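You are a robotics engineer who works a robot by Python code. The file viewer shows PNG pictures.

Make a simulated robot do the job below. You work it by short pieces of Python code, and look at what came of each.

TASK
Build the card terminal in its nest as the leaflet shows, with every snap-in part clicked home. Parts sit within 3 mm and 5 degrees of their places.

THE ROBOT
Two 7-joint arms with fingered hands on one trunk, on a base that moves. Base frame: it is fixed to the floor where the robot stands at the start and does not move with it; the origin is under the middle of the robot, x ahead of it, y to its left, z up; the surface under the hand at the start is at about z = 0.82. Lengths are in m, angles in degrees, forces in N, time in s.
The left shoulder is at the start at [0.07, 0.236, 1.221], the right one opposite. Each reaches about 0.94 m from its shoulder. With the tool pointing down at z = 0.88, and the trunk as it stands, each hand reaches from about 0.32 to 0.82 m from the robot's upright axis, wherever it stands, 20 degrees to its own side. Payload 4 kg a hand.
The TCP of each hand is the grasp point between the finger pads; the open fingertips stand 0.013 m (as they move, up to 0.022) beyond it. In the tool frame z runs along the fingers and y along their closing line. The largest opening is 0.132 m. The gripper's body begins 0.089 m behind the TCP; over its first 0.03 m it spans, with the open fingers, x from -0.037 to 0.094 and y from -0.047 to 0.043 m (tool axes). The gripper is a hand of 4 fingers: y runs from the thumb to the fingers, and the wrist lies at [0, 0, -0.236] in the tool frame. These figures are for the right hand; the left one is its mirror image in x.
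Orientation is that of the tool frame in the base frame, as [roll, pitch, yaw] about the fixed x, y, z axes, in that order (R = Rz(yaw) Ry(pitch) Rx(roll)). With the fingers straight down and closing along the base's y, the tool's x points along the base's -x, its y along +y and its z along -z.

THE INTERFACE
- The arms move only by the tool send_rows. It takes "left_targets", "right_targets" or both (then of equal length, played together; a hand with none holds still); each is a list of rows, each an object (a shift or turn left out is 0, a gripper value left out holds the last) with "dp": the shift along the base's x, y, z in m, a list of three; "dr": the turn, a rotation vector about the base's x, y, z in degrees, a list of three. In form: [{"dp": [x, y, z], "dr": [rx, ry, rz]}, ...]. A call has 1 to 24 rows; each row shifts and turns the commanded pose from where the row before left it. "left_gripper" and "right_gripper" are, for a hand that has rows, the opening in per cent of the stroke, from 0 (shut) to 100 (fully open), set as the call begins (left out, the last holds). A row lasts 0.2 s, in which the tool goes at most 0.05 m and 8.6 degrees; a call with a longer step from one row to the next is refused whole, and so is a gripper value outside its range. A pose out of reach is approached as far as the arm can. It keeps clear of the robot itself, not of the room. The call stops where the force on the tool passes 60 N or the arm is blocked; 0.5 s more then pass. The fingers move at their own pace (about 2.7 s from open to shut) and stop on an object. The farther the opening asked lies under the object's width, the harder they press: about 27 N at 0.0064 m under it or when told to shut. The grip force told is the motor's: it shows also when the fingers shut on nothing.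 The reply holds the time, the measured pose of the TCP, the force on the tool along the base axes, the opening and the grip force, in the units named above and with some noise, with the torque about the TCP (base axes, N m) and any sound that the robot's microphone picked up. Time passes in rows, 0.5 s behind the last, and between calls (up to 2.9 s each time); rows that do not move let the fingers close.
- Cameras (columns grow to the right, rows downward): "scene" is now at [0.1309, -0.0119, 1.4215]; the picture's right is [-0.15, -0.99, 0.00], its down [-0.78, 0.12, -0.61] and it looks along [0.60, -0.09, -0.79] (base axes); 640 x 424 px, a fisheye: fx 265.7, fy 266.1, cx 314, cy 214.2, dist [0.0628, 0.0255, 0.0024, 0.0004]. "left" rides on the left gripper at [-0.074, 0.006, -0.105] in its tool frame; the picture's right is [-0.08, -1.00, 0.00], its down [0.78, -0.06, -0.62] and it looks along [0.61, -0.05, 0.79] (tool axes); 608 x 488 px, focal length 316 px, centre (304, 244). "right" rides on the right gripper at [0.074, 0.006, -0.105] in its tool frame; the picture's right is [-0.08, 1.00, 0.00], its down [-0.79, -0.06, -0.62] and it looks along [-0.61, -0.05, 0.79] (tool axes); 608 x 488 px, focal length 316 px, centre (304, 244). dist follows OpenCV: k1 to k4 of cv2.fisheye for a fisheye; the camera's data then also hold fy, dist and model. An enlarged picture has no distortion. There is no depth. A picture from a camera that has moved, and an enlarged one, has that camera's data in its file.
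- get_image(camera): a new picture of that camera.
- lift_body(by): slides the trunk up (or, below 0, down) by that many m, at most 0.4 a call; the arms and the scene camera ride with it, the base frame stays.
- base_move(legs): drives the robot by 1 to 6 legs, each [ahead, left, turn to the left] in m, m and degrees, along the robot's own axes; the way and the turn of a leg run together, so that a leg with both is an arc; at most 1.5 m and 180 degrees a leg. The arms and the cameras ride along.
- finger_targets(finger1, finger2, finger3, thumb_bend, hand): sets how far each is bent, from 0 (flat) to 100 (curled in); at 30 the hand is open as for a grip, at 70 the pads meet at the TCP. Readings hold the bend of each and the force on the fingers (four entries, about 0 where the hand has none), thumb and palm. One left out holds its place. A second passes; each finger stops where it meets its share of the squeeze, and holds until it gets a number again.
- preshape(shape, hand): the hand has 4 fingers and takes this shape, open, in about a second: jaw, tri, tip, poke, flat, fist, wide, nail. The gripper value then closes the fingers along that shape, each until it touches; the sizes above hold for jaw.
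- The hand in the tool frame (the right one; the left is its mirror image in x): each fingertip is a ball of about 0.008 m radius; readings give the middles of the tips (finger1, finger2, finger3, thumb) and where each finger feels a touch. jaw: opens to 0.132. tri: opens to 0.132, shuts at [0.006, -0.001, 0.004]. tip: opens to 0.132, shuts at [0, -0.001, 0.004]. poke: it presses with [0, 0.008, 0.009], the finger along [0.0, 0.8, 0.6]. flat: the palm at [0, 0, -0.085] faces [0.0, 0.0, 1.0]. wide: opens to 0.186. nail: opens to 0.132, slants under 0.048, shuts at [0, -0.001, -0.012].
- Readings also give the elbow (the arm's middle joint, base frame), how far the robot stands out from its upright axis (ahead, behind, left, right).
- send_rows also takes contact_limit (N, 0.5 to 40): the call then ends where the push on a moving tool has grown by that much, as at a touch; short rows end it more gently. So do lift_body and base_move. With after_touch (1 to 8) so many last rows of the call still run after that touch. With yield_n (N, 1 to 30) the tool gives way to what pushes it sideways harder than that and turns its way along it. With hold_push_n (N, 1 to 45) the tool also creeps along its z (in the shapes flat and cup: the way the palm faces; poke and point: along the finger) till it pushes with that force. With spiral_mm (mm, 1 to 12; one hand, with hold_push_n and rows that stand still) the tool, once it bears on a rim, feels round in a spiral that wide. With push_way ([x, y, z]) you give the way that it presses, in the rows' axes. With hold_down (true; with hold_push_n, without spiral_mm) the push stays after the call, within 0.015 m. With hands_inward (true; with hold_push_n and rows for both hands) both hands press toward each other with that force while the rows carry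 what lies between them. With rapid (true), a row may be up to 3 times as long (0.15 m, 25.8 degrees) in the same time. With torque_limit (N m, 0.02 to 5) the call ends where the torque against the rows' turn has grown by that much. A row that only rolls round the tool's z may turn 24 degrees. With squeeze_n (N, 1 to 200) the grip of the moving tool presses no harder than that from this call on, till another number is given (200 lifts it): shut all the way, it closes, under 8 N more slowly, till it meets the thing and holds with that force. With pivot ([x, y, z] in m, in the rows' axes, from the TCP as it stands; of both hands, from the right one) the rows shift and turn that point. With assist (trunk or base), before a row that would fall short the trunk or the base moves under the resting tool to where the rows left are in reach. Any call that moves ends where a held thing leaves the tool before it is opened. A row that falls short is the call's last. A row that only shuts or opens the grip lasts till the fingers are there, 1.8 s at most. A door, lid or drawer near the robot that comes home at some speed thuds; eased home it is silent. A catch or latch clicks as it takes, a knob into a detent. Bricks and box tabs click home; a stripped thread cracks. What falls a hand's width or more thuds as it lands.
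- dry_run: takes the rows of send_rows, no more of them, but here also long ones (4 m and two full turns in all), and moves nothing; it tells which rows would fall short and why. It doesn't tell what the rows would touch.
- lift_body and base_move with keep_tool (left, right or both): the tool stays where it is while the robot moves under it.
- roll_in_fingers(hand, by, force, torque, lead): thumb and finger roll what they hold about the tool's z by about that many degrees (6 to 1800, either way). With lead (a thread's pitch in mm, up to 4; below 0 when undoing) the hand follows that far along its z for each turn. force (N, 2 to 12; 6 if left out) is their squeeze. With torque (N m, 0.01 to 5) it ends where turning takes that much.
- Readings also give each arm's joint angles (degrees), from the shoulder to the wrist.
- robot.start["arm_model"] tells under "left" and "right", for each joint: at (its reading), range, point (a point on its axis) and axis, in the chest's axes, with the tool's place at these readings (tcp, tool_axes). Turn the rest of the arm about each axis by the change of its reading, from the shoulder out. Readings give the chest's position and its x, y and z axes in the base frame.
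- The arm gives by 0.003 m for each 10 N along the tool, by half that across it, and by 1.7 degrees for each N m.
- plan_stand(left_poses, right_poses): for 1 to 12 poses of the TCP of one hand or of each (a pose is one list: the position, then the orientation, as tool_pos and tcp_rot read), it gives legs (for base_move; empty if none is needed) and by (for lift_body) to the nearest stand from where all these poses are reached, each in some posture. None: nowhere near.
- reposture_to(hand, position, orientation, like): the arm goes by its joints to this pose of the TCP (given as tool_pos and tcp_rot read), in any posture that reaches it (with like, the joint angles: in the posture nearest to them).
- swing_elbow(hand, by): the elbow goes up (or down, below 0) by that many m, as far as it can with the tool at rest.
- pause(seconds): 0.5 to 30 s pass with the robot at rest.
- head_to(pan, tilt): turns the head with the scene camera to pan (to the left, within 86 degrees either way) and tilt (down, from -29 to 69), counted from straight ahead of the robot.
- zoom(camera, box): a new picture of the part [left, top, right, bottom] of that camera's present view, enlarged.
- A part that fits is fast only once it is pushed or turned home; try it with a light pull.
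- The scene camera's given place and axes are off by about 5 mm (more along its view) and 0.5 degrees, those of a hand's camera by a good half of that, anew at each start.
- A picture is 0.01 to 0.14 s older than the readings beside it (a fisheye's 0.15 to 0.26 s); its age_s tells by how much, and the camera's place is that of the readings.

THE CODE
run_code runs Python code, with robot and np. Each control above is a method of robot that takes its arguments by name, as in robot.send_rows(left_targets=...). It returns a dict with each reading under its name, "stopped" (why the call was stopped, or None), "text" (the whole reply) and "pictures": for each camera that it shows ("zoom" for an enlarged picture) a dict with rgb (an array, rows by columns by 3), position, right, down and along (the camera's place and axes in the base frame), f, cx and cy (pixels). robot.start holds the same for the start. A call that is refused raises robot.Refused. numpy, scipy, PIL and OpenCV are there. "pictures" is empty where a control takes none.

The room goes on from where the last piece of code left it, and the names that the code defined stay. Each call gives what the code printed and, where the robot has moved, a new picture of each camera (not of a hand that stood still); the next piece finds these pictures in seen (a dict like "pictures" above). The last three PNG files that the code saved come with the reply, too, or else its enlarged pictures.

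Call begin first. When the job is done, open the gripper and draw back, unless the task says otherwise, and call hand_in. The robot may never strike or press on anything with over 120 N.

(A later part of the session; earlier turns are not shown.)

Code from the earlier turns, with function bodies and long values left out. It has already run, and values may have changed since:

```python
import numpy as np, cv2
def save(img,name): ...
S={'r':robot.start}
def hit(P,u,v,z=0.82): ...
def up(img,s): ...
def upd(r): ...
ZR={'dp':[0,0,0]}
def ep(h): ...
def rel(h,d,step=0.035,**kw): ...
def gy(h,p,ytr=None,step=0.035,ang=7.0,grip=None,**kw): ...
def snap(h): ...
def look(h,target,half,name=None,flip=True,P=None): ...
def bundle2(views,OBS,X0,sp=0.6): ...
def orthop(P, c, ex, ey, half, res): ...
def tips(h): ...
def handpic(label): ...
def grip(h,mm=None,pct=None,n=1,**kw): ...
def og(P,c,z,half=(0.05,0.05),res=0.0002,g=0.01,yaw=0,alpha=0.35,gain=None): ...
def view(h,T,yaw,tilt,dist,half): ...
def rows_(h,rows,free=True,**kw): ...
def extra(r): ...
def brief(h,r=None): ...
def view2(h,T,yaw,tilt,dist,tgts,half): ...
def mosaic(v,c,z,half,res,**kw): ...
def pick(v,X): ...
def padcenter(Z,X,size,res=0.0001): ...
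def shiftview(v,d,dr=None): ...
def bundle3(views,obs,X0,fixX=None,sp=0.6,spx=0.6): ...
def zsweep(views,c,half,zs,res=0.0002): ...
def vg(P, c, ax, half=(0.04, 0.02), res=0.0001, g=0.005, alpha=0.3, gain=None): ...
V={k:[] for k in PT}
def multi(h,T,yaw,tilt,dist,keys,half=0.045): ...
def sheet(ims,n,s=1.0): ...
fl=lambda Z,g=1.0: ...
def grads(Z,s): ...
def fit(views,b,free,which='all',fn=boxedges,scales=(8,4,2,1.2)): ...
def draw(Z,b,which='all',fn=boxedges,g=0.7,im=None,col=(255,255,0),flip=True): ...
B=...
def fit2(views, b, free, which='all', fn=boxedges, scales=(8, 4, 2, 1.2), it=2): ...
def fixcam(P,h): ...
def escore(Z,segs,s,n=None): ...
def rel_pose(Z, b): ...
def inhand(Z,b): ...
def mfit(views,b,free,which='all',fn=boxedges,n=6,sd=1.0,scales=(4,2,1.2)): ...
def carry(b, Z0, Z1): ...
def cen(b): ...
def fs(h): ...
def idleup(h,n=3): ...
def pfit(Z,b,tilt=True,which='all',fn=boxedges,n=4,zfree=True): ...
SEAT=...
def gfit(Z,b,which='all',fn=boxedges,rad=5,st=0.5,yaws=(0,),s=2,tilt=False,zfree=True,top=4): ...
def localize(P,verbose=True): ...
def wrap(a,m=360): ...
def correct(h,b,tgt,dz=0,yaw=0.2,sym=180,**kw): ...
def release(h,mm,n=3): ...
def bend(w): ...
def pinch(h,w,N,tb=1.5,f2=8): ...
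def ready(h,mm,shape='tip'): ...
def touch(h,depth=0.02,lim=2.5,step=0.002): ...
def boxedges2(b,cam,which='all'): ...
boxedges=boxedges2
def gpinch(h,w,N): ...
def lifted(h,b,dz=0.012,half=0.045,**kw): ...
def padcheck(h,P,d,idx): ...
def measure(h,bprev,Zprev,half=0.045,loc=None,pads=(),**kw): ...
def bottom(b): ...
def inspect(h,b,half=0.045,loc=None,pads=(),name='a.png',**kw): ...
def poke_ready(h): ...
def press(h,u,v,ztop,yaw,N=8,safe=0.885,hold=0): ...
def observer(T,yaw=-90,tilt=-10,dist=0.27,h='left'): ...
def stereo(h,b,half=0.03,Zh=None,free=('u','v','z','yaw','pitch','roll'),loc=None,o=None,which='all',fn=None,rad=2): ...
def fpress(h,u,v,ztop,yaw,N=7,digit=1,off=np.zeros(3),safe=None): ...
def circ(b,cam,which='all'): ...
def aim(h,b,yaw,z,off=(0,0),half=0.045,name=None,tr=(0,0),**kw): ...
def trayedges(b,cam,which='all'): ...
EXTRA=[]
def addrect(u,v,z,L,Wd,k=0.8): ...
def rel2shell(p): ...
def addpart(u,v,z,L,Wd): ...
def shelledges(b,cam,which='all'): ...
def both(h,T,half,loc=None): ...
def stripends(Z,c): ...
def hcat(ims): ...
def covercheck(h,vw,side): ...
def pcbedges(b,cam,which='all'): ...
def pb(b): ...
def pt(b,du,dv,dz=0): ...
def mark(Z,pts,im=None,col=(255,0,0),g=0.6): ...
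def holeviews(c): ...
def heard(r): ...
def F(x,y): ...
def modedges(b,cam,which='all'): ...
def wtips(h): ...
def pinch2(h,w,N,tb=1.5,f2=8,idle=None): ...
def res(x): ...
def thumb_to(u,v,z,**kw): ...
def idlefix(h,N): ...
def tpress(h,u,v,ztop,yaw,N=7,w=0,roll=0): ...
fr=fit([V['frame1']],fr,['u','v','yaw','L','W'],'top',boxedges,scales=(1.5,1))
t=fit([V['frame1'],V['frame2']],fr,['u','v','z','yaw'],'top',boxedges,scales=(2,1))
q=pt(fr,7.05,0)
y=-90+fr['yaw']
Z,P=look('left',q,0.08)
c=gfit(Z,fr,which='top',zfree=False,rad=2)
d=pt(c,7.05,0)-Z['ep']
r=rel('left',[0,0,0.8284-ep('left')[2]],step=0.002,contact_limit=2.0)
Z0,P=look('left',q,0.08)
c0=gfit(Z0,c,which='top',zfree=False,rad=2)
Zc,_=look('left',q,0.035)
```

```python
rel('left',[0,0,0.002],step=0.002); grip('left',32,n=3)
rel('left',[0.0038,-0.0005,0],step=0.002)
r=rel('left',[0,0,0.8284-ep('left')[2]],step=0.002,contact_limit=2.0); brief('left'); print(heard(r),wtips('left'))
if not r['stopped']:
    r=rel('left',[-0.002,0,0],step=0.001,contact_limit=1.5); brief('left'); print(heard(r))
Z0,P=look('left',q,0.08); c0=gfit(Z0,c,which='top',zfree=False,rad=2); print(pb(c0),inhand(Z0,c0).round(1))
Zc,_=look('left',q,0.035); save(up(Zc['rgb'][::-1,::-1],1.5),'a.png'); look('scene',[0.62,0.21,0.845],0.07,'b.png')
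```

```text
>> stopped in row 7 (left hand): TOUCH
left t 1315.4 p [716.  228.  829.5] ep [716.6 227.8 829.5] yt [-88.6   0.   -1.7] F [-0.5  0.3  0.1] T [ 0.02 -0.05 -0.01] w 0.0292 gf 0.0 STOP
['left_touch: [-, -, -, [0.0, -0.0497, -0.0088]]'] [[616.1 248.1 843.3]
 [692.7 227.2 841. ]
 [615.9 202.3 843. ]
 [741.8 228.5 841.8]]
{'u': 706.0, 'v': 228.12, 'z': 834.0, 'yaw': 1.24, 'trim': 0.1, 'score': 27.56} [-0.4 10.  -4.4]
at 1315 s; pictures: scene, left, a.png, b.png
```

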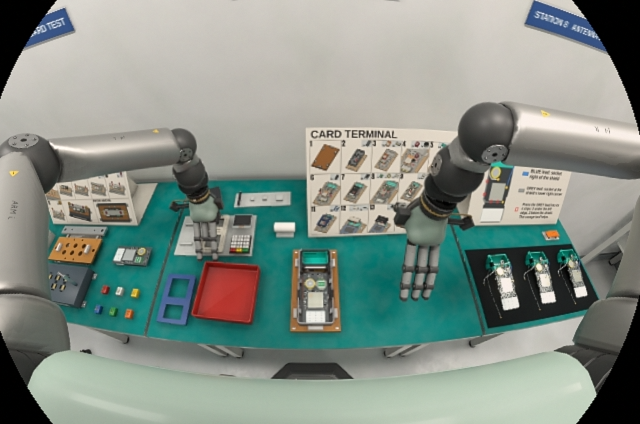

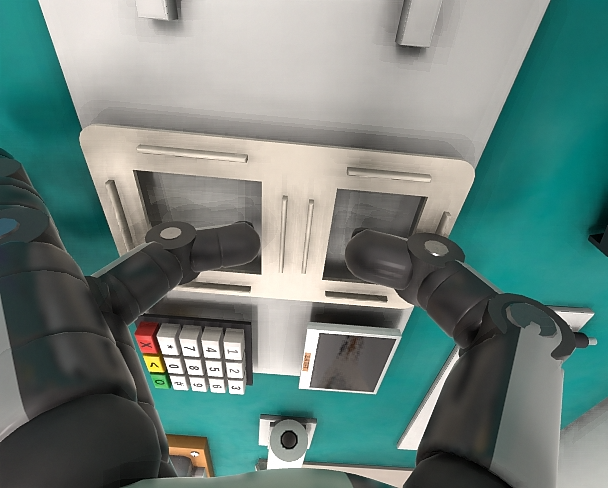

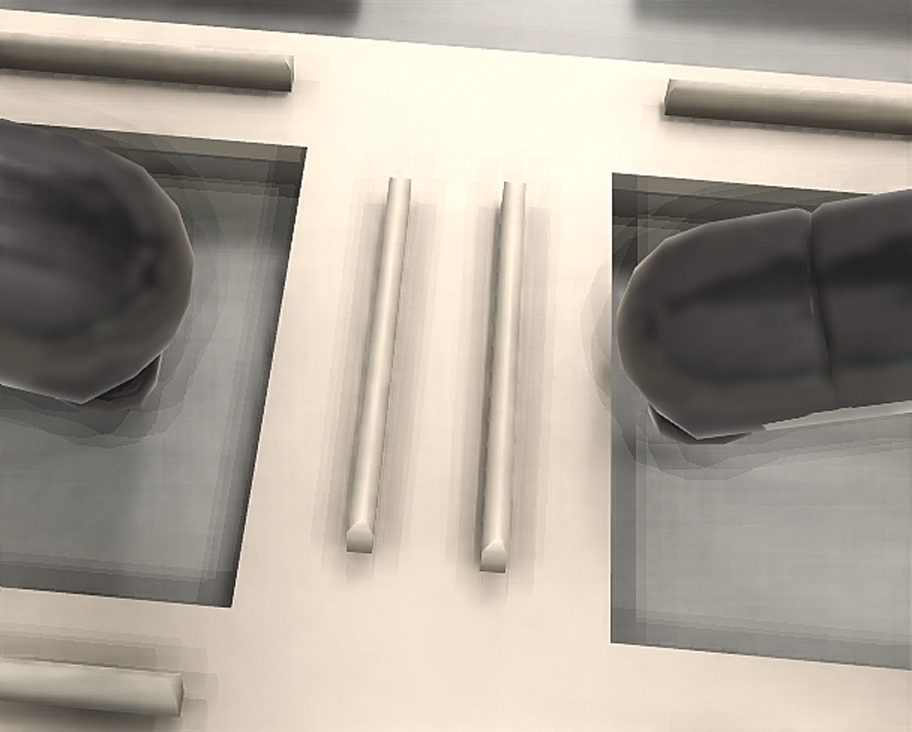

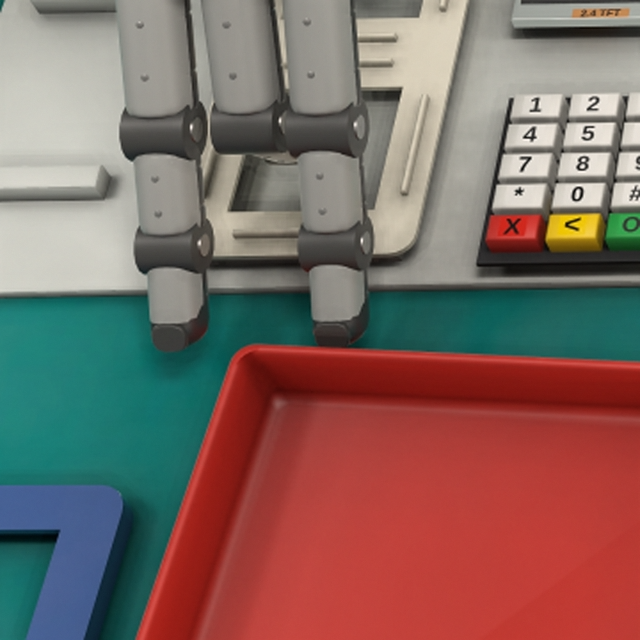

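```python
r=rel('left',[-0.0028,0,0],step=0.0014,contact_limit=2); print(heard(r))
grip('left',24,n=2); r=rel('left',[0,0,-0.001],step=0.001); brief('left'); print(heard(r),wtips('left'))
r=rows_('left',[ZR]*4,left_gripper=14/132*100,squeeze_n=4.5); fs('left'); print(heard(r))
r=rel('left',[0,0,0.006],step=0.002); brief('left'); fs('left'); print(heard(r))
Z1,P=look('left',q+[0,0,0.006],0.08); c1=gfit(Z1,carry(c0,Z0,Z1),which='top',rad=4,tilt=True); print(pb(c1),inhand(Z1,c1).round(1))
save(up(draw(Z1,c1,'top'),1.5),'a.png'); look('right',[0.705,0.228,0.84],0.08,'b.png')
```

```text
['left_touch: [-, -, -, [0.0, -0.0527, -0.0097]]']
left t 1318.6 p [713.1 227.2 827.7] ep [713.  227.8 828.4] yt [-88.6   0.   -1.7] F [ 0.4  0.4 -0.1] T [0.04 0.01 0.03] w 0.0247 gf 0.0 
[] [[609.2 248.3 843.4]
 [693.7 227.3 840.4]
 [612.8 201.6 842.3]
 [736.1 228.  839.8]]
   fingers [[-22.4, 85.7, 0.0], [0.3, 17.9, -10.6], [22.8, 89.1, -1.8], [-0.1, -19.0, -12.6]] [19.0, 70.0, 15.0, 53.0] [0.0, 3.7, 0.0, 0.0, 3.3, 0.1] 0.0202
['left_touch: [-, [-0.0003, 0.0132, -0.0042], -, [-0.0004, -0.0127, -0.0057]]']
left t 1321.5 p [713.2 226.8 833.8] ep [713.  227.5 834.2] yt [-88.6   0.   -1.7] F [-0.5  0.1 -0.8] T [0.01 0.   0.01] w 0.0188 gf 4.4 
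   fingers [[-22.7, 85.5, 1.3], [0.7, 15.8, -11.3], [22.2, 85.7, 0.4], [-0.1, -19.0, -12.6]] [19.0, 71.0, 20.0, 53.0] [0.1, 2.2, 0.0, 0.0, 3.5, 0.1] 0.0188
['left_touch: [-, [-0.0002, 0.0109, -0.0039], -, [0.0, -0.0151, -0.0055]]']
{'u': 707.84, 'v': 227.12, 'z': 839.37, 'yaw': 1.39, 'trim': 0.1, 'score': 27.25, 'pitch': 0.47, 'roll': -0.13} [-0.2  5.5 -5.5]
at 1322 s; pictures: scene, left, a.png, b.png
```

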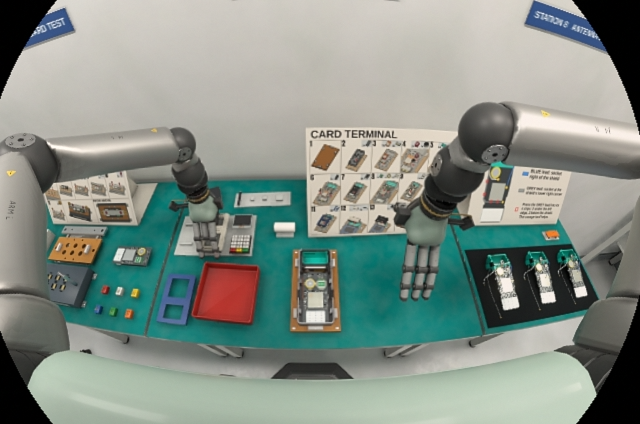

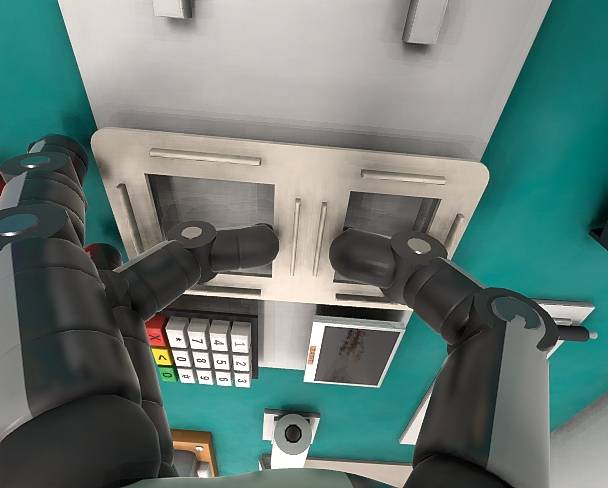

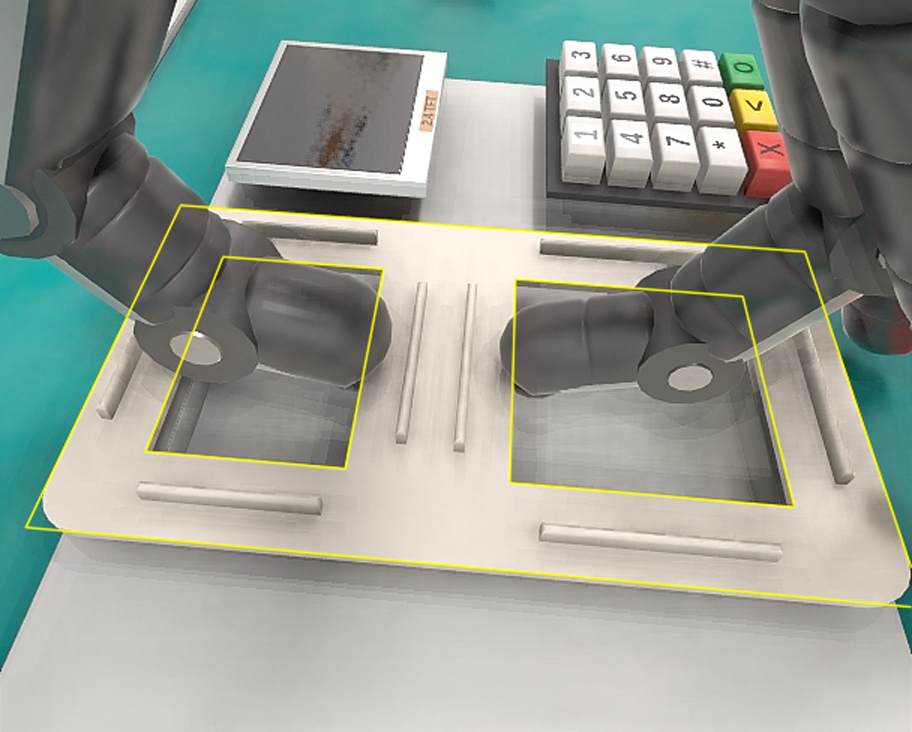

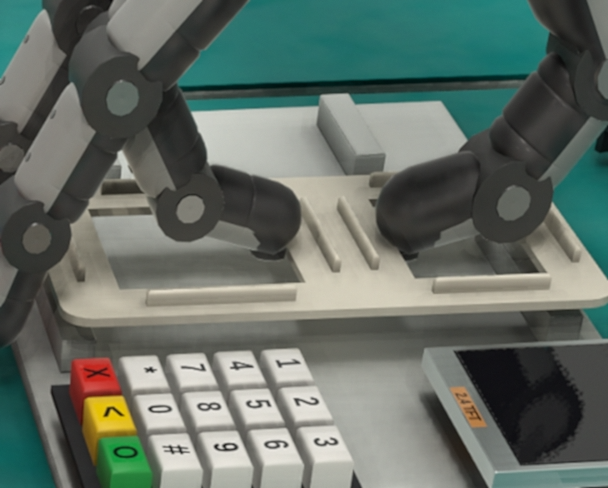

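```python
upd(robot.pause(seconds=3)); fs('left'); print(heard(S['r']))
Z2,P=look('left',q+[0,0,0.006],0.08); c2=gfit(Z2,c1,which='top',rad=1,tilt=True); print(pb(c2),inhand(Z2,c2).round(1))
if S['r']['left_finger forces'][1]>1.5 and abs(c2['z']-c1['z'])<1:
    rel('left',[0,0,0.05],step=0.007)
    gy('left',[0.5212,-0.0668,0.884],[-89.8,0,-1.7],step=0.012); fs('left')
    gy('left',[0.5212,-0.0668,0.860],[-89.8,0,-1.7],step=0.005,contact_limit=2.5); brief('left')
    observer([0.52,-0.067,0.855],yaw=90,tilt=-5,dist=0.30,h='right')
    P=snap('left'); c=carry(c2,Z2,P); print(pb(c))
    Zs,cs=stereo('left',c,half=0.085,which='top',rad=1.5)
```

```text
fingers [[-23.0, 98.1, -7.8], [0.4, 15.0, -11.1], [23.1, 98.3, -8.7], [0.5, -16.5, -11.9]] [6.0, 71.0, 6.0, 56.0] [0.1, 0.7, 0.0, 0.1, 7.1, 0.0] 0.0138
['left_touch: [-, [-0.001, 0.0091, -0.0039], -, [0.0001, -0.0156, -0.0051]]']
{'u': 709.88, 'v': 227.2, 'z': 838.92, 'yaw': 1.48, 'trim': 0.1, 'score': 26.94, 'pitch': 0.2, 'roll': -0.15} [-0.2  3.4 -5.1]
at 1325 s; pictures: scene, left, 1942_zoom.png
```

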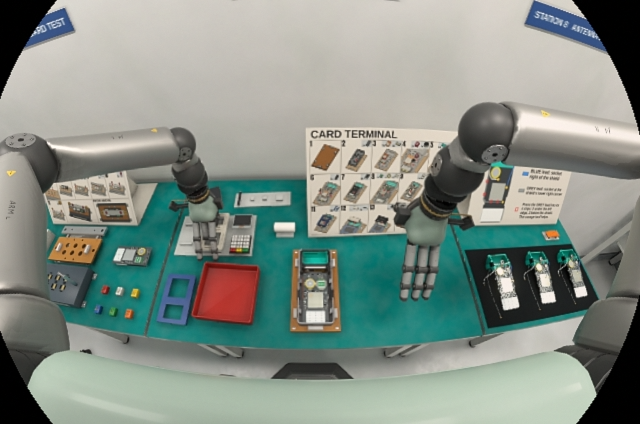

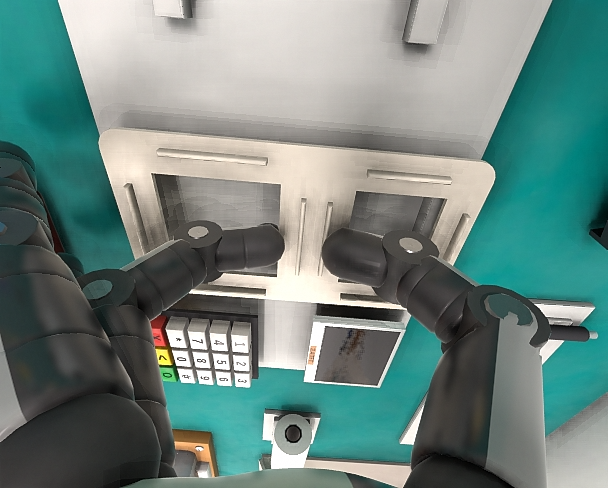

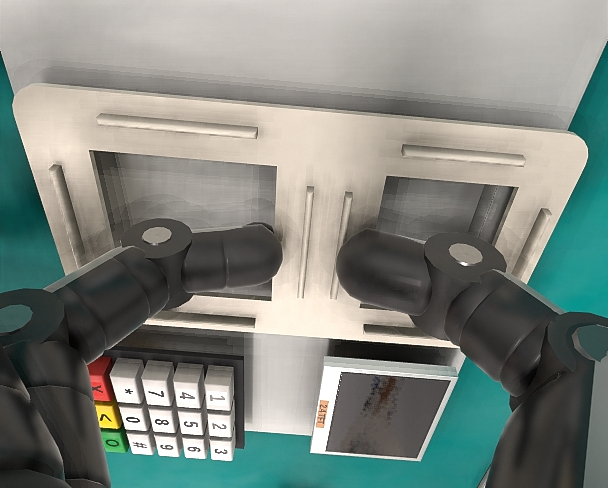

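```python
rel('left',[0,0,0.006],step=0.002); upd(robot.pause(seconds=3)); fs('left'); print(heard(S['r']))
Z3,P=look('left',q+[0,0,0.012],0.08); c3=gfit(Z3,carry(c2,Z2,Z3),which='top',rad=1.5,tilt=True); print(pb(c3),inhand(Z3,c3).round(1))
save(up(draw(Z3,c3,'top'),1.5),'a.png'); look('right',[0.712,0.228,0.848],0.05,'b.png')
```

```text
fingers [[-23.2, 99.5, -10.0], [0.4, 15.0, -11.1], [23.3, 100.9, -10.3], [-0.7, -16.5, -12.0]] [3.0, 71.0, 3.0, 56.0] [0.0, 0.7, 0.1, 0.1, 7.2, 0.0] 0.0131
['left_touch: [-, [-0.0002, 0.0093, -0.0027], -, [-0.0006, -0.0164, -0.0041]]']
{'u': 709.2, 'v': 227.21, 'z': 844.91, 'yaw': 1.61, 'trim': 0.1, 'score': 25.22, 'pitch': -0.27, 'roll': -0.08} [-0.2  3.7 -4.7]
at 1329 s; pictures: scene, left, a.png, b.png
```

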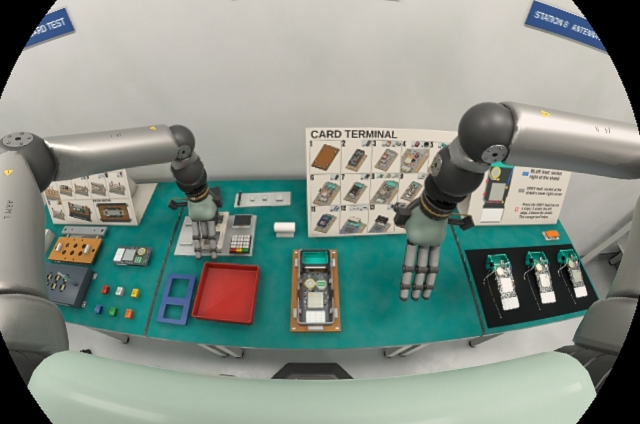

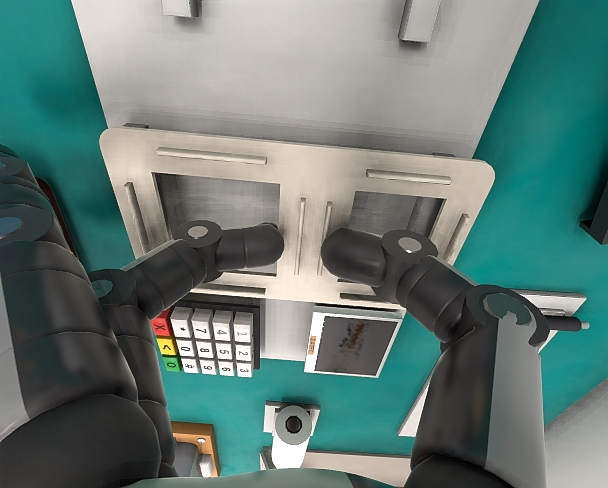

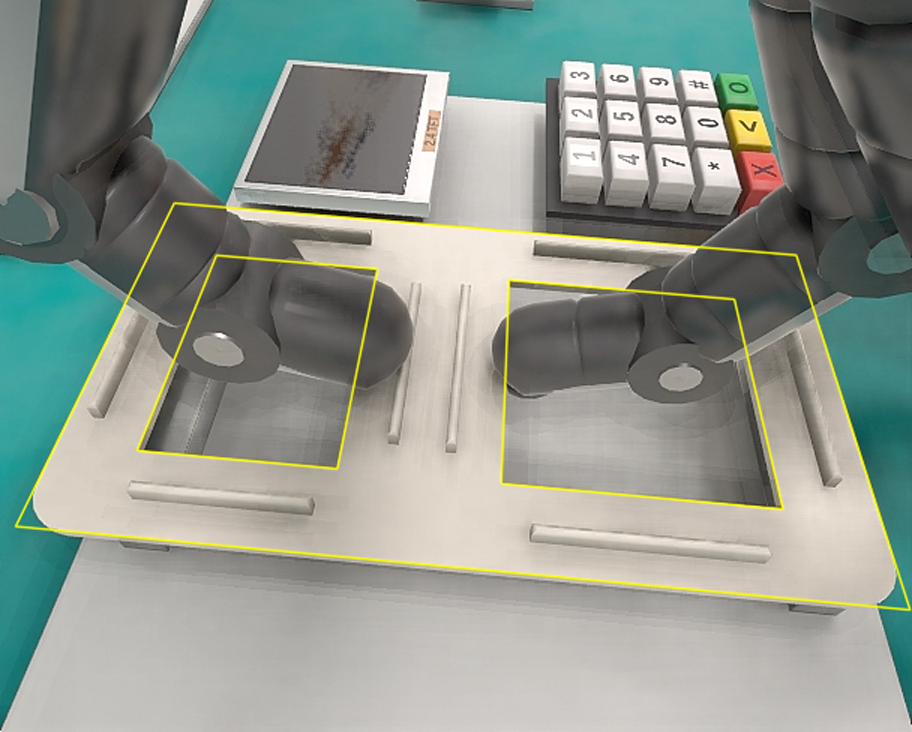

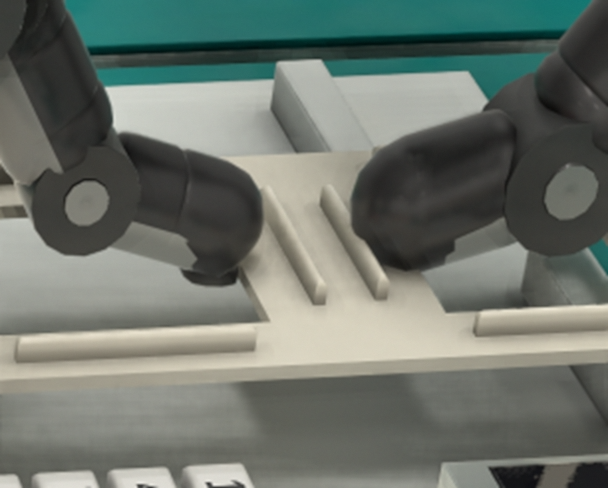

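```python
rel('left',[0.002,0,0.01],step=0.004); rel('left',[0,0,0.028],step=0.006)
gy('left',[0.5194,-0.0668,0.878],[-90,0,-1.7],step=0.009); fs('left')
gy('left',[0.5194,-0.0668,0.860],[-90,0,-1.7],step=0.005,contact_limit=2.5); brief('left')
observer([0.52,-0.067,0.855],yaw=90,tilt=-5,dist=0.30,h='right')
P=snap('left'); c=carry(c3,Z3,P); print(pb(c))
EXTRA_PCB=list(EXTRA); EXTRA.clear()
addpart(520.9,-107.6,855.8,24.8,7.05); addpart(520.7,-26.2,855.8,24.8,7.05); addpart(591.6,-66.8,853.1,4.2,50)
Zs,cs=stereo('left',c,half=0.085,which='top',rad=1.5)
```

```text
fingers [[-23.2, 99.5, -10.0], [0.4, 15.0, -11.1], [23.3, 100.9, -10.3], [-0.7, -16.5, -12.0]] [3.0, 71.0, 3.0, 56.0] [0.1, 0.7, 0.0, 0.0, 7.1, 0.0] 0.0131
left t 1342.3 p [519.2 -66.8 860.5] ep [519.3 -66.8 860.1] yt [-90.1  -0.2  -1.4] F [-0.4  0.  -0.1] T [-0.02 -0.01  0.01] w 0.0131 gf 0.3 
observer [ 0.511 -0.187  0.977] True
{'u': 515.41, 'v': -66.24, 'z': 864.93, 'yaw': 0.08, 'trim': 0.1, 'score': 25.22, 'pitch': -0.66, 'roll': -0.34}
  loc [-0.03  2.98  0.29] 18.1
  loc [ 0.35 -1.81 -1.18] 18.7
  stereo {'u': 515.92, 'v': -66.87, 'z': 863.09, 'yaw': 0.26, 'trim': 0.1, 'score': 19.44, 'pitch': -0.84, 'roll': 1.47} [ 3.4  3.1 -2.6] mid [515.93 -66.85 862.09]
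at 1344 s; pictures: scene, right, left, a.png
```

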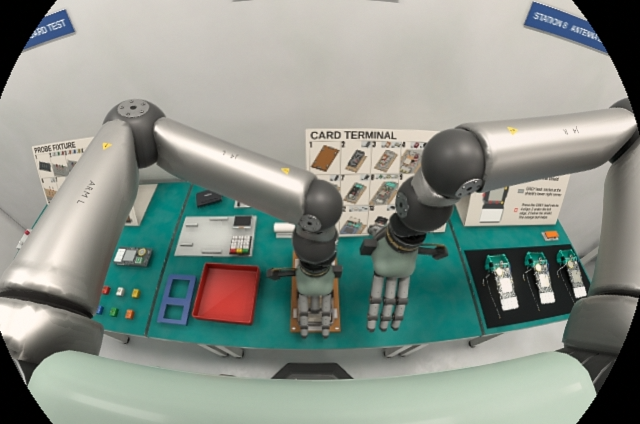

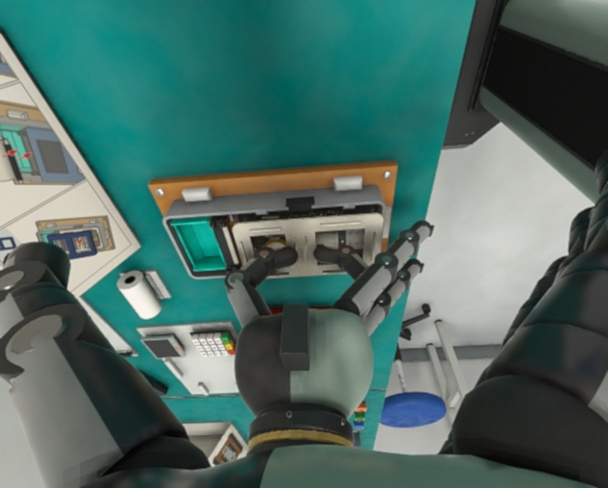

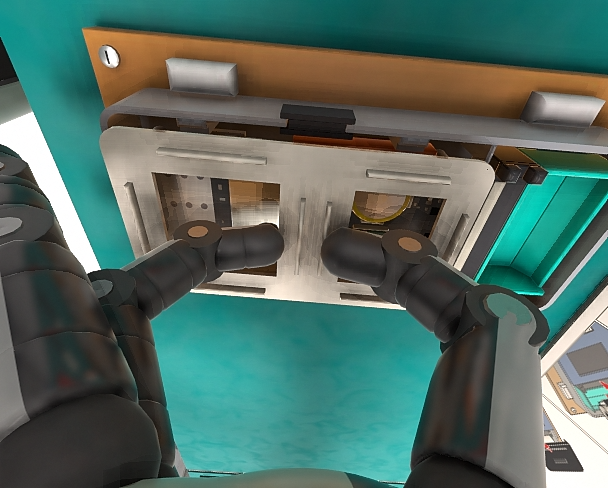

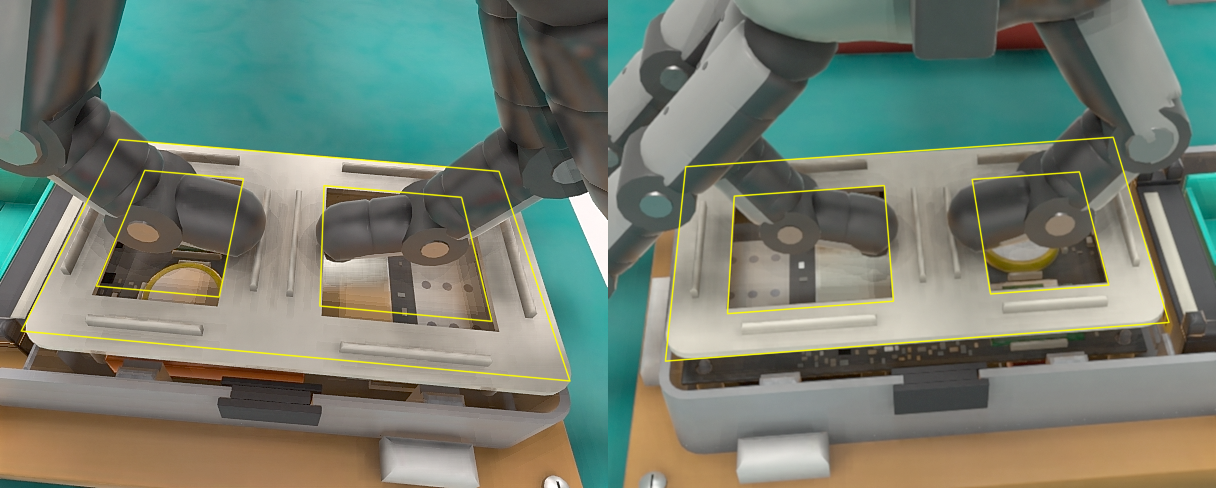

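```python
Zp,Pp=V['pcbtop']
print([ (hit(Pp,x,y,0.830)*1000).round(1) for x,y in ((163,137),(508,163),(167,313),(473,327))])
nb=dict(u=545.4,v=-66.8,z=830,yaw=0.2,L=230,W=116,H=10)
cs_=np.array([hit(Pp,x,y,0.830)*1000 for x,y in ((163,137),(508,163),(167,313),(473,327))])
nb.update(u=cs_[:,0].mean(),v=cs_[:,1].mean(),L=cs_[[1,3],0].mean()-cs_[[0,2],0].mean(),W=cs_[:2,1].mean()-cs_[2:,1].mean())
nb=fit([Pp],nb,['u','v','yaw','L','W'],'top',boxedges,scales=(1.5,0.8)); print(pb(nb),nb['L'],nb['W'])
save(up(draw(Pp,nb,'top'),1.6),'b.png')
def addseg(p,q): EXTRA.append((list(rel2shell(list(p))),list(rel2shell(list(q)))))
for s in (-1,1):
    for a0,a1 in ((-105,-70),(-70,-35),(-35,0),(0,35),(35,70),(70,105)): addseg(pt(nb,a0,s*nb['W']/2)*1000,pt(nb,a1,s*nb['W']/2)*1000)
    for a0,a1 in ((-55,-25),(25,55)): addseg(pt(nb,s*nb['L']/2,a0)*1000,pt(nb,s*nb['L']/2,a1)*1000)
print(localize(Pp)[0])
Zs,cs=stereo('left',c,half=0.085,which='top',rad=1.5)
```

```text
[array([434.7,  -8.3, 830. ]), array([656.2,  -7.1, 830. ]), array([ 434.6, -126.3,  830. ]), array([ 656. , -124.6,  830. ])]
{'u': 546.41, 'v': -66.39, 'z': 830.0, 'yaw': 0.23, 'score': 32.87} 224.1562902889849 117.81937026361828
  loc [ 0.05 -0.02  0.04] 32.3
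[ 0.0001 -0.      0.    ]
  loc [-0.09  0.47  0.44] 14.9
  loc [ 0.32  0.29 -0.68] 17.9
  stereo {'u': 515.62, 'v': -65.63, 'z': 865.23, 'yaw': 0.1, 'trim': 0.1, 'score': 24.31, 'pitch': -0.4, 'roll': -0.71} [-0.4  3.4 -4.6] mid [515.63 -65.64 864.23]
at 1344 s; pictures: b.png, a.png
```

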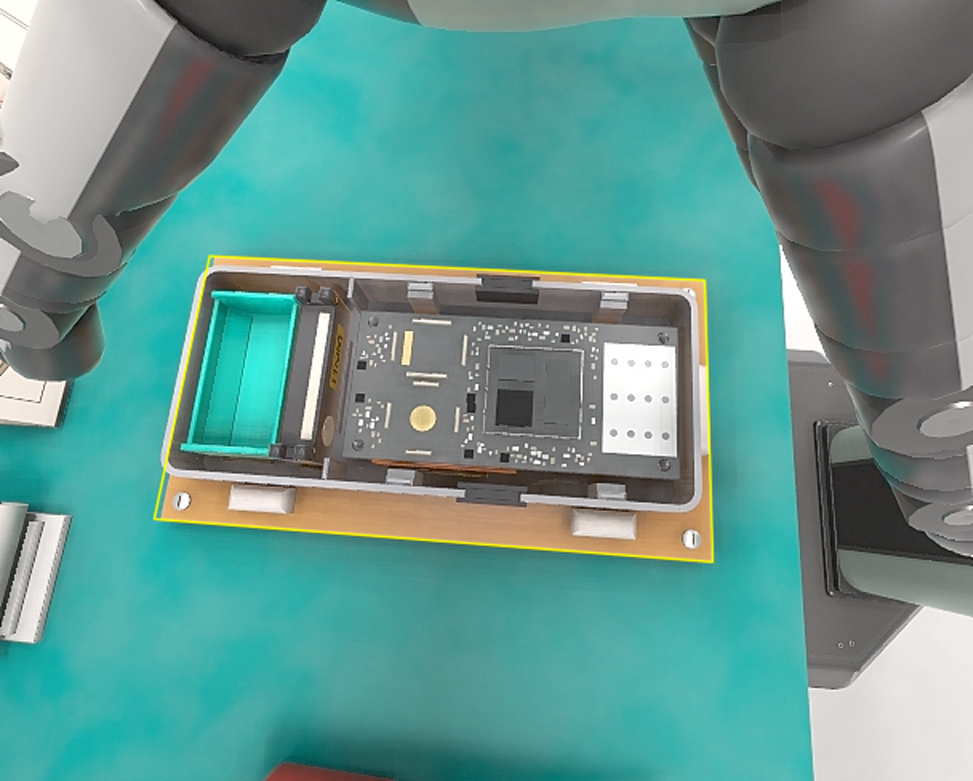

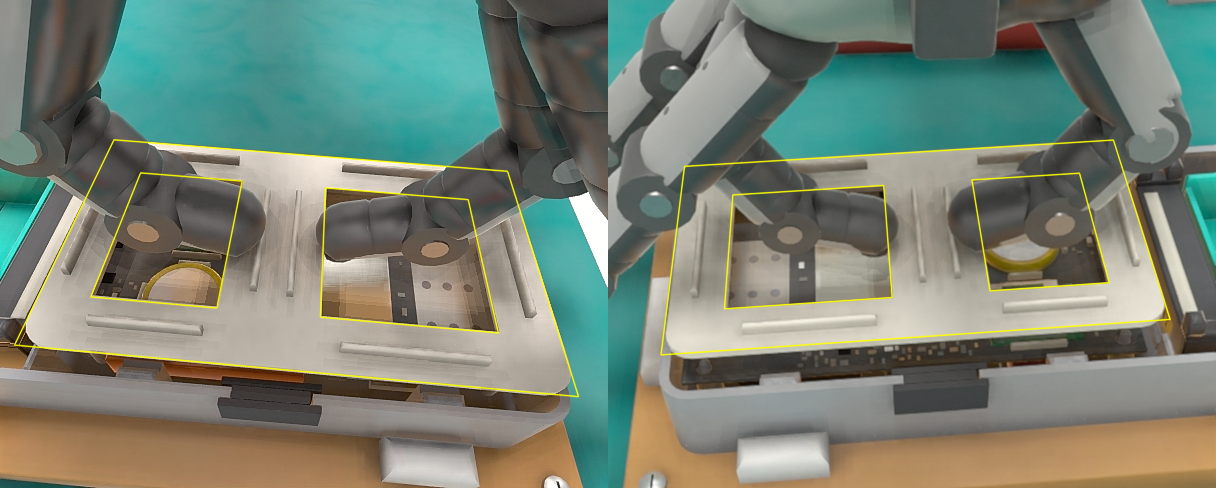

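```python
SEAT['frame']=(515.4,-66.9)
correct('left',cs,SEAT['frame'],dz=-6.0,yaw=0.21,contact_limit=2); brief('left')
Zs,cs=stereo('left',dict(cs,u=515.4,v=-66.9,z=859.2),half=0.085,which='top',rad=1)
def corners4(pts,half=0.016):
    ims=[]
    for h,ps in (('left',pts[:2]),('right',pts[2:])):
        P=snap(h)
        for p in ps: ims.append(look(h,np.array(p)/1000,half,P=P)[0]['rgb'][::-1,::-1])
    save(np.vstack([np.hstack(ims[:2]),np.hstack(ims[2:])]),'b.png')
FC=[(578,-33,856),(455,-33,856),(455,-101,856),(578,-101,856)]
corners4(FC)
```

```text
correct [-0.22 -1.27 -6.  ] 0.11
left t 1344.3 p [518.7 -66.9 853.9] ep [519.  -67.8 854.1] yt [-90.1  -0.2  -1.4] F [ 1.1  0.3 -0.4] T [-0.02  0.01 -0.03] w 0.0131 gf 0.5 
  loc [ 0.16  0.11 -0.65] 16.4
  loc [ 0.02 -0.23  0.17] 19.1
  stereo {'u': 515.25, 'v': -66.67, 'z': 858.25, 'yaw': -0.0, 'trim': 0.1, 'score': 26.51, 'pitch': -0.55, 'roll': -0.23} [-0.5  3.7 -5. ] mid [515.26 -66.67 857.25]
at 1344 s; pictures: scene, left, a.png, b.png
```

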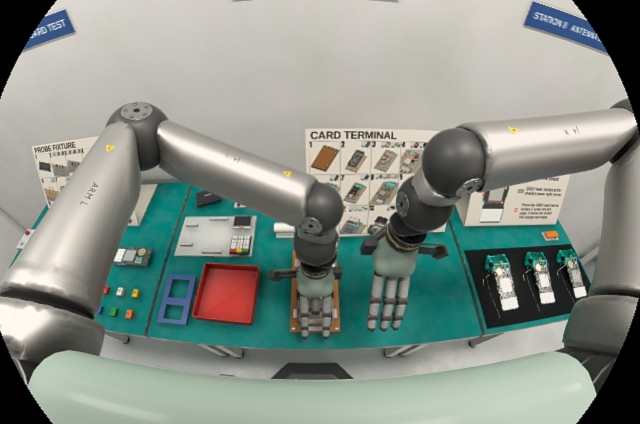

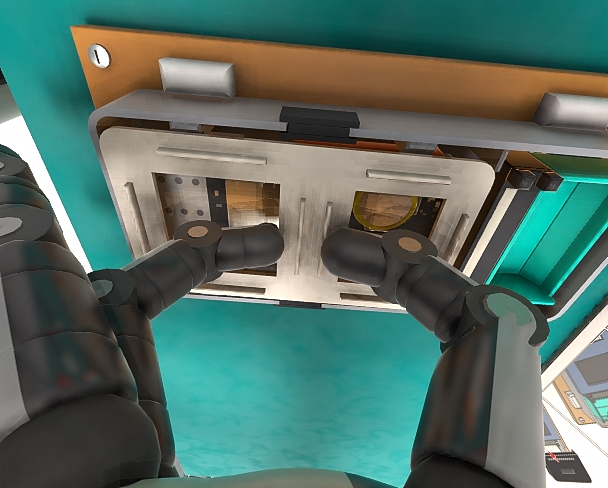

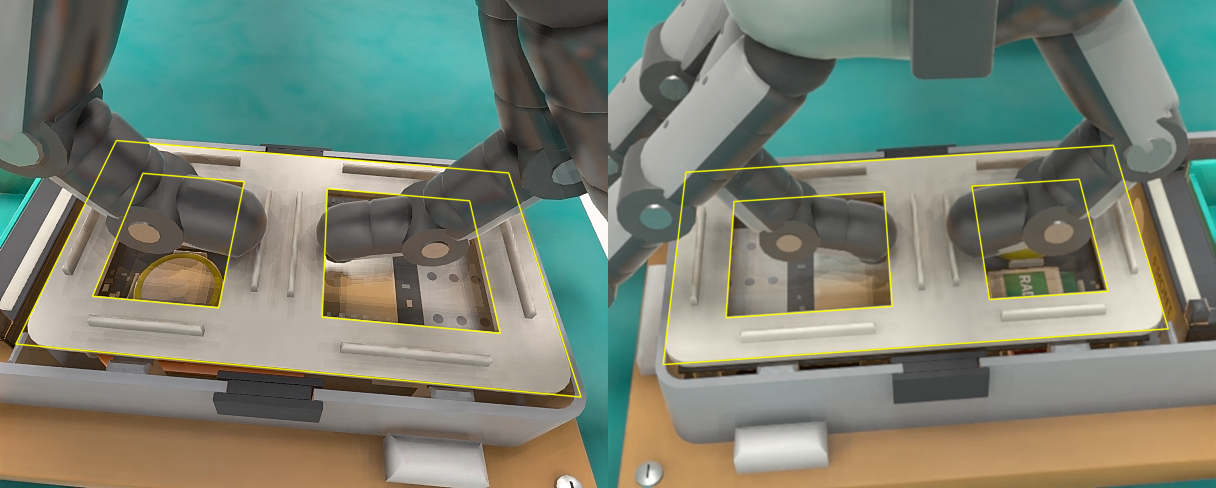

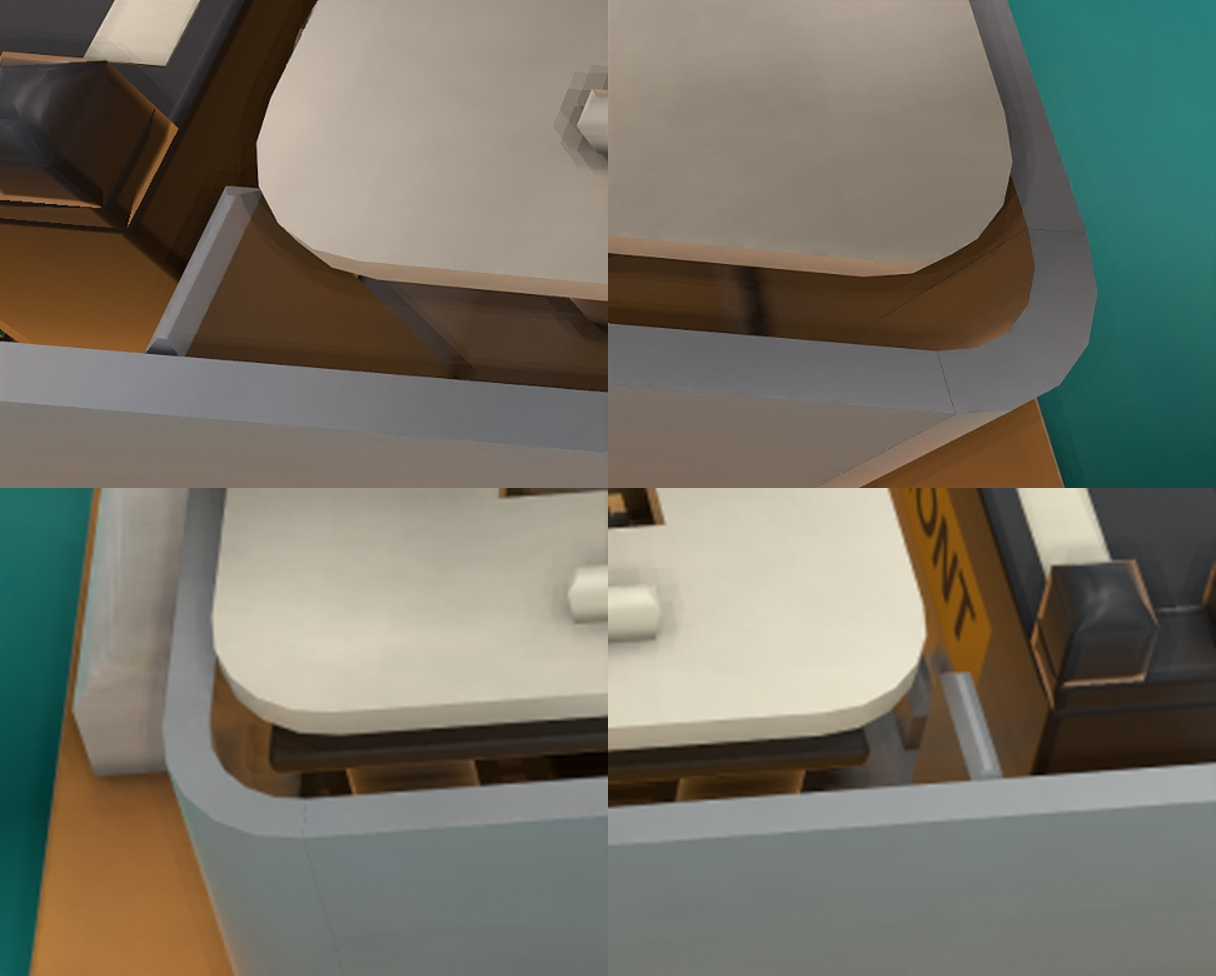

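```python
r=rel('left',[0.0007,-0.0002,-0.0012],step=0.0015); 
r=touch('left',0.006,2.0,step=0.001); fs('left'); print(heard(r))
Zs,cs=stereo('left',dict(cs,u=515.9,v=-66.9,z=ep('left')[2]*1000+4.5),half=0.085,which='top',rad=1)
corners4(FC)
```

```text
>> heard: snap | stopped in row 5 (left hand): TOUCH
left t 1346.5 p [521.  -66.2 850.5] ep [519.7 -68.  850.5] yt [-90.   -0.2  -1.4] F [ 0.8 -0.5 -0.4] T [ 0.05 -0.02 -0.05] w 0.013 gf 0.4 STOP
   fingers [[-23.2, 99.5, -10.0], [0.4, 15.0, -11.1], [23.3, 100.9, -10.3], [-0.7, -16.5, -12.0]] [3.0, 71.0, 3.0, 56.0] [0.0, 1.1, 0.0, 0.1, 8.4, 0.0] 0.013
['left_touch: [-, [-0.001, 0.0093, -0.0039], -, [0.0006, -0.0166, -0.0039]]', 'heard: snap']
  loc [-0.65  0.08 -0.36] 18.3
  loc [-0.88 -0.7   0.69] 19.2
  stereo {'u': 515.28, 'v': -66.68, 'z': 855.39, 'yaw': 0.12, 'trim': 0.1, 'score': 27.56, 'pitch': -0.35, 'roll': 0.06} [-0.6  4.  -5.3] mid [515.28 -66.68 854.39]
at 1347 s; pictures: scene, left, a.png, b.png
```

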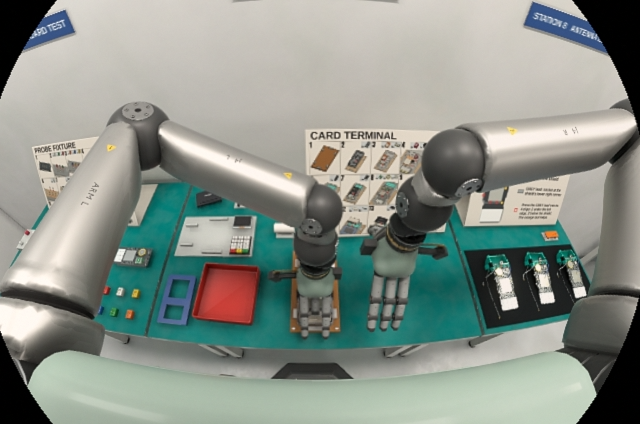

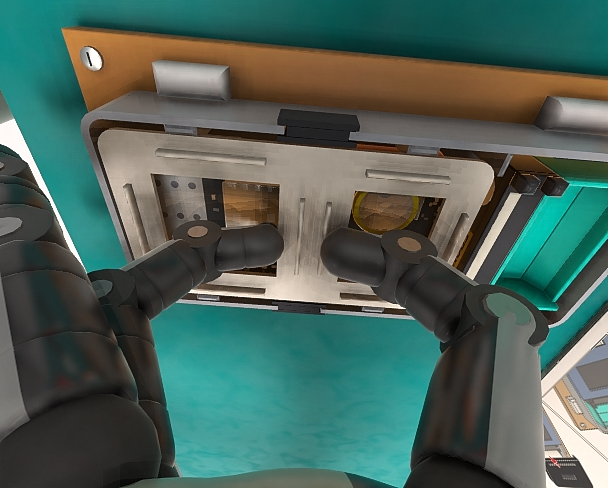

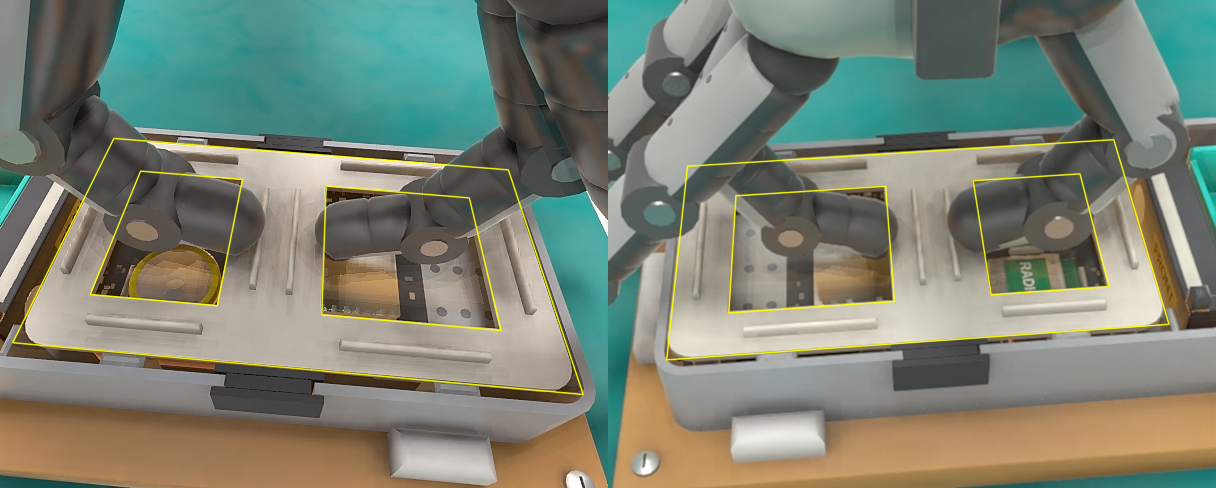

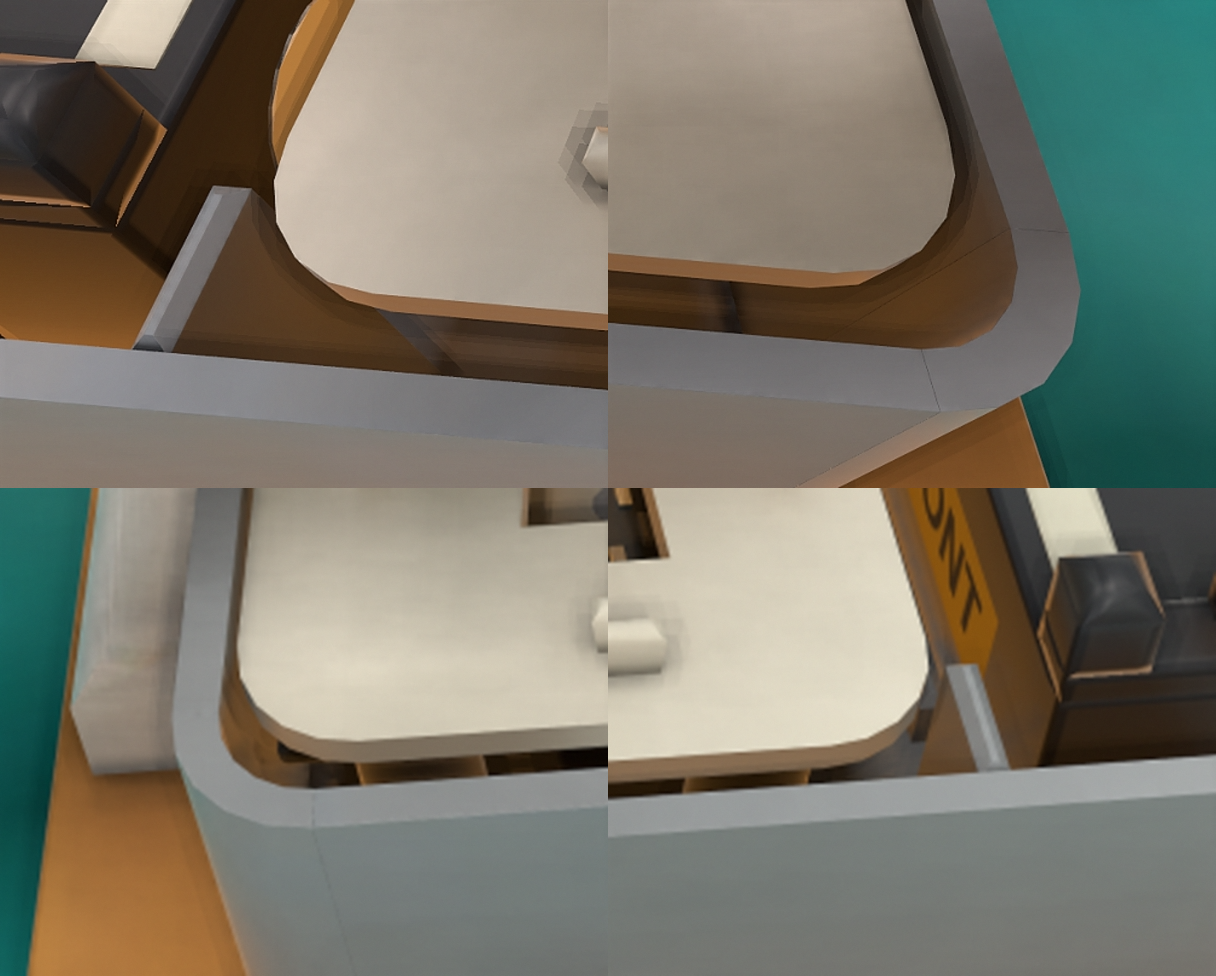

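```python
r=grip('left',19,n=3); brief('left'); fs('left'); print(heard(r))
r=grip('left',26,n=3); brief('left'); fs('left'); print(heard(r))
Zs,cs=stereo('left',cs,half=0.085,which='top',rad=1)
```

```text
left t 1347.7 p [516.9 -66.3 850.2] ep [519.7 -68.  850.5] yt [-90.2  -0.2  -1.5] F [-4.2  0.  -1.2] T [ 0.03  0.   -0.03] w 0.0184 gf 0.0 
   fingers [[-23.0, 102.4, -11.9], [0.3, 18.4, -10.9], [22.4, 102.6, -12.4], [0.4, -19.0, -12.3]] [1.0, 70.0, 1.0, 54.0] [0.0, 0.1, 0.0, 0.0, 11.0, 0.1] 0.0184
['left_touch: [-, -, -, [0.0011, -0.0156, -0.0051]]']
left t 1349.2 p [517.  -66.  850.7] ep [519.7 -68.  850.5] yt [-90.   -0.3  -1.4] F [ 0.6 -0.7  1. ] T [ 0.02 -0.02 -0.05] w 0.027 gf 0.0 
   fingers [[-23.0, 102.4, -11.9], [0.2, 20.9, -10.2], [22.4, 102.6, -12.4], [0.3, -23.8, -12.0]] [1.0, 67.0, 1.0, 50.0] [0.1, 0.1, 0.1, 0.1, 1.0, 0.0] 0.027
['left_touch: [-, -, -, [0.0003, -0.0184, -0.0051]]']
  loc [-0.4  -0.13 -0.44] 19.9
  loc [-0.38 -0.83  0.58] 19.9
  stereo {'u': 515.16, 'v': -66.58, 'z': 855.66, 'yaw': -0.0, 'trim': 0.1, 'score': 31.04, 'pitch': 0.12, 'roll': 0.28} [-0.4  2.8 -5.6] mid [515.16 -66.58 854.66]
at 1349 s; pictures: scene, left, a.png
```

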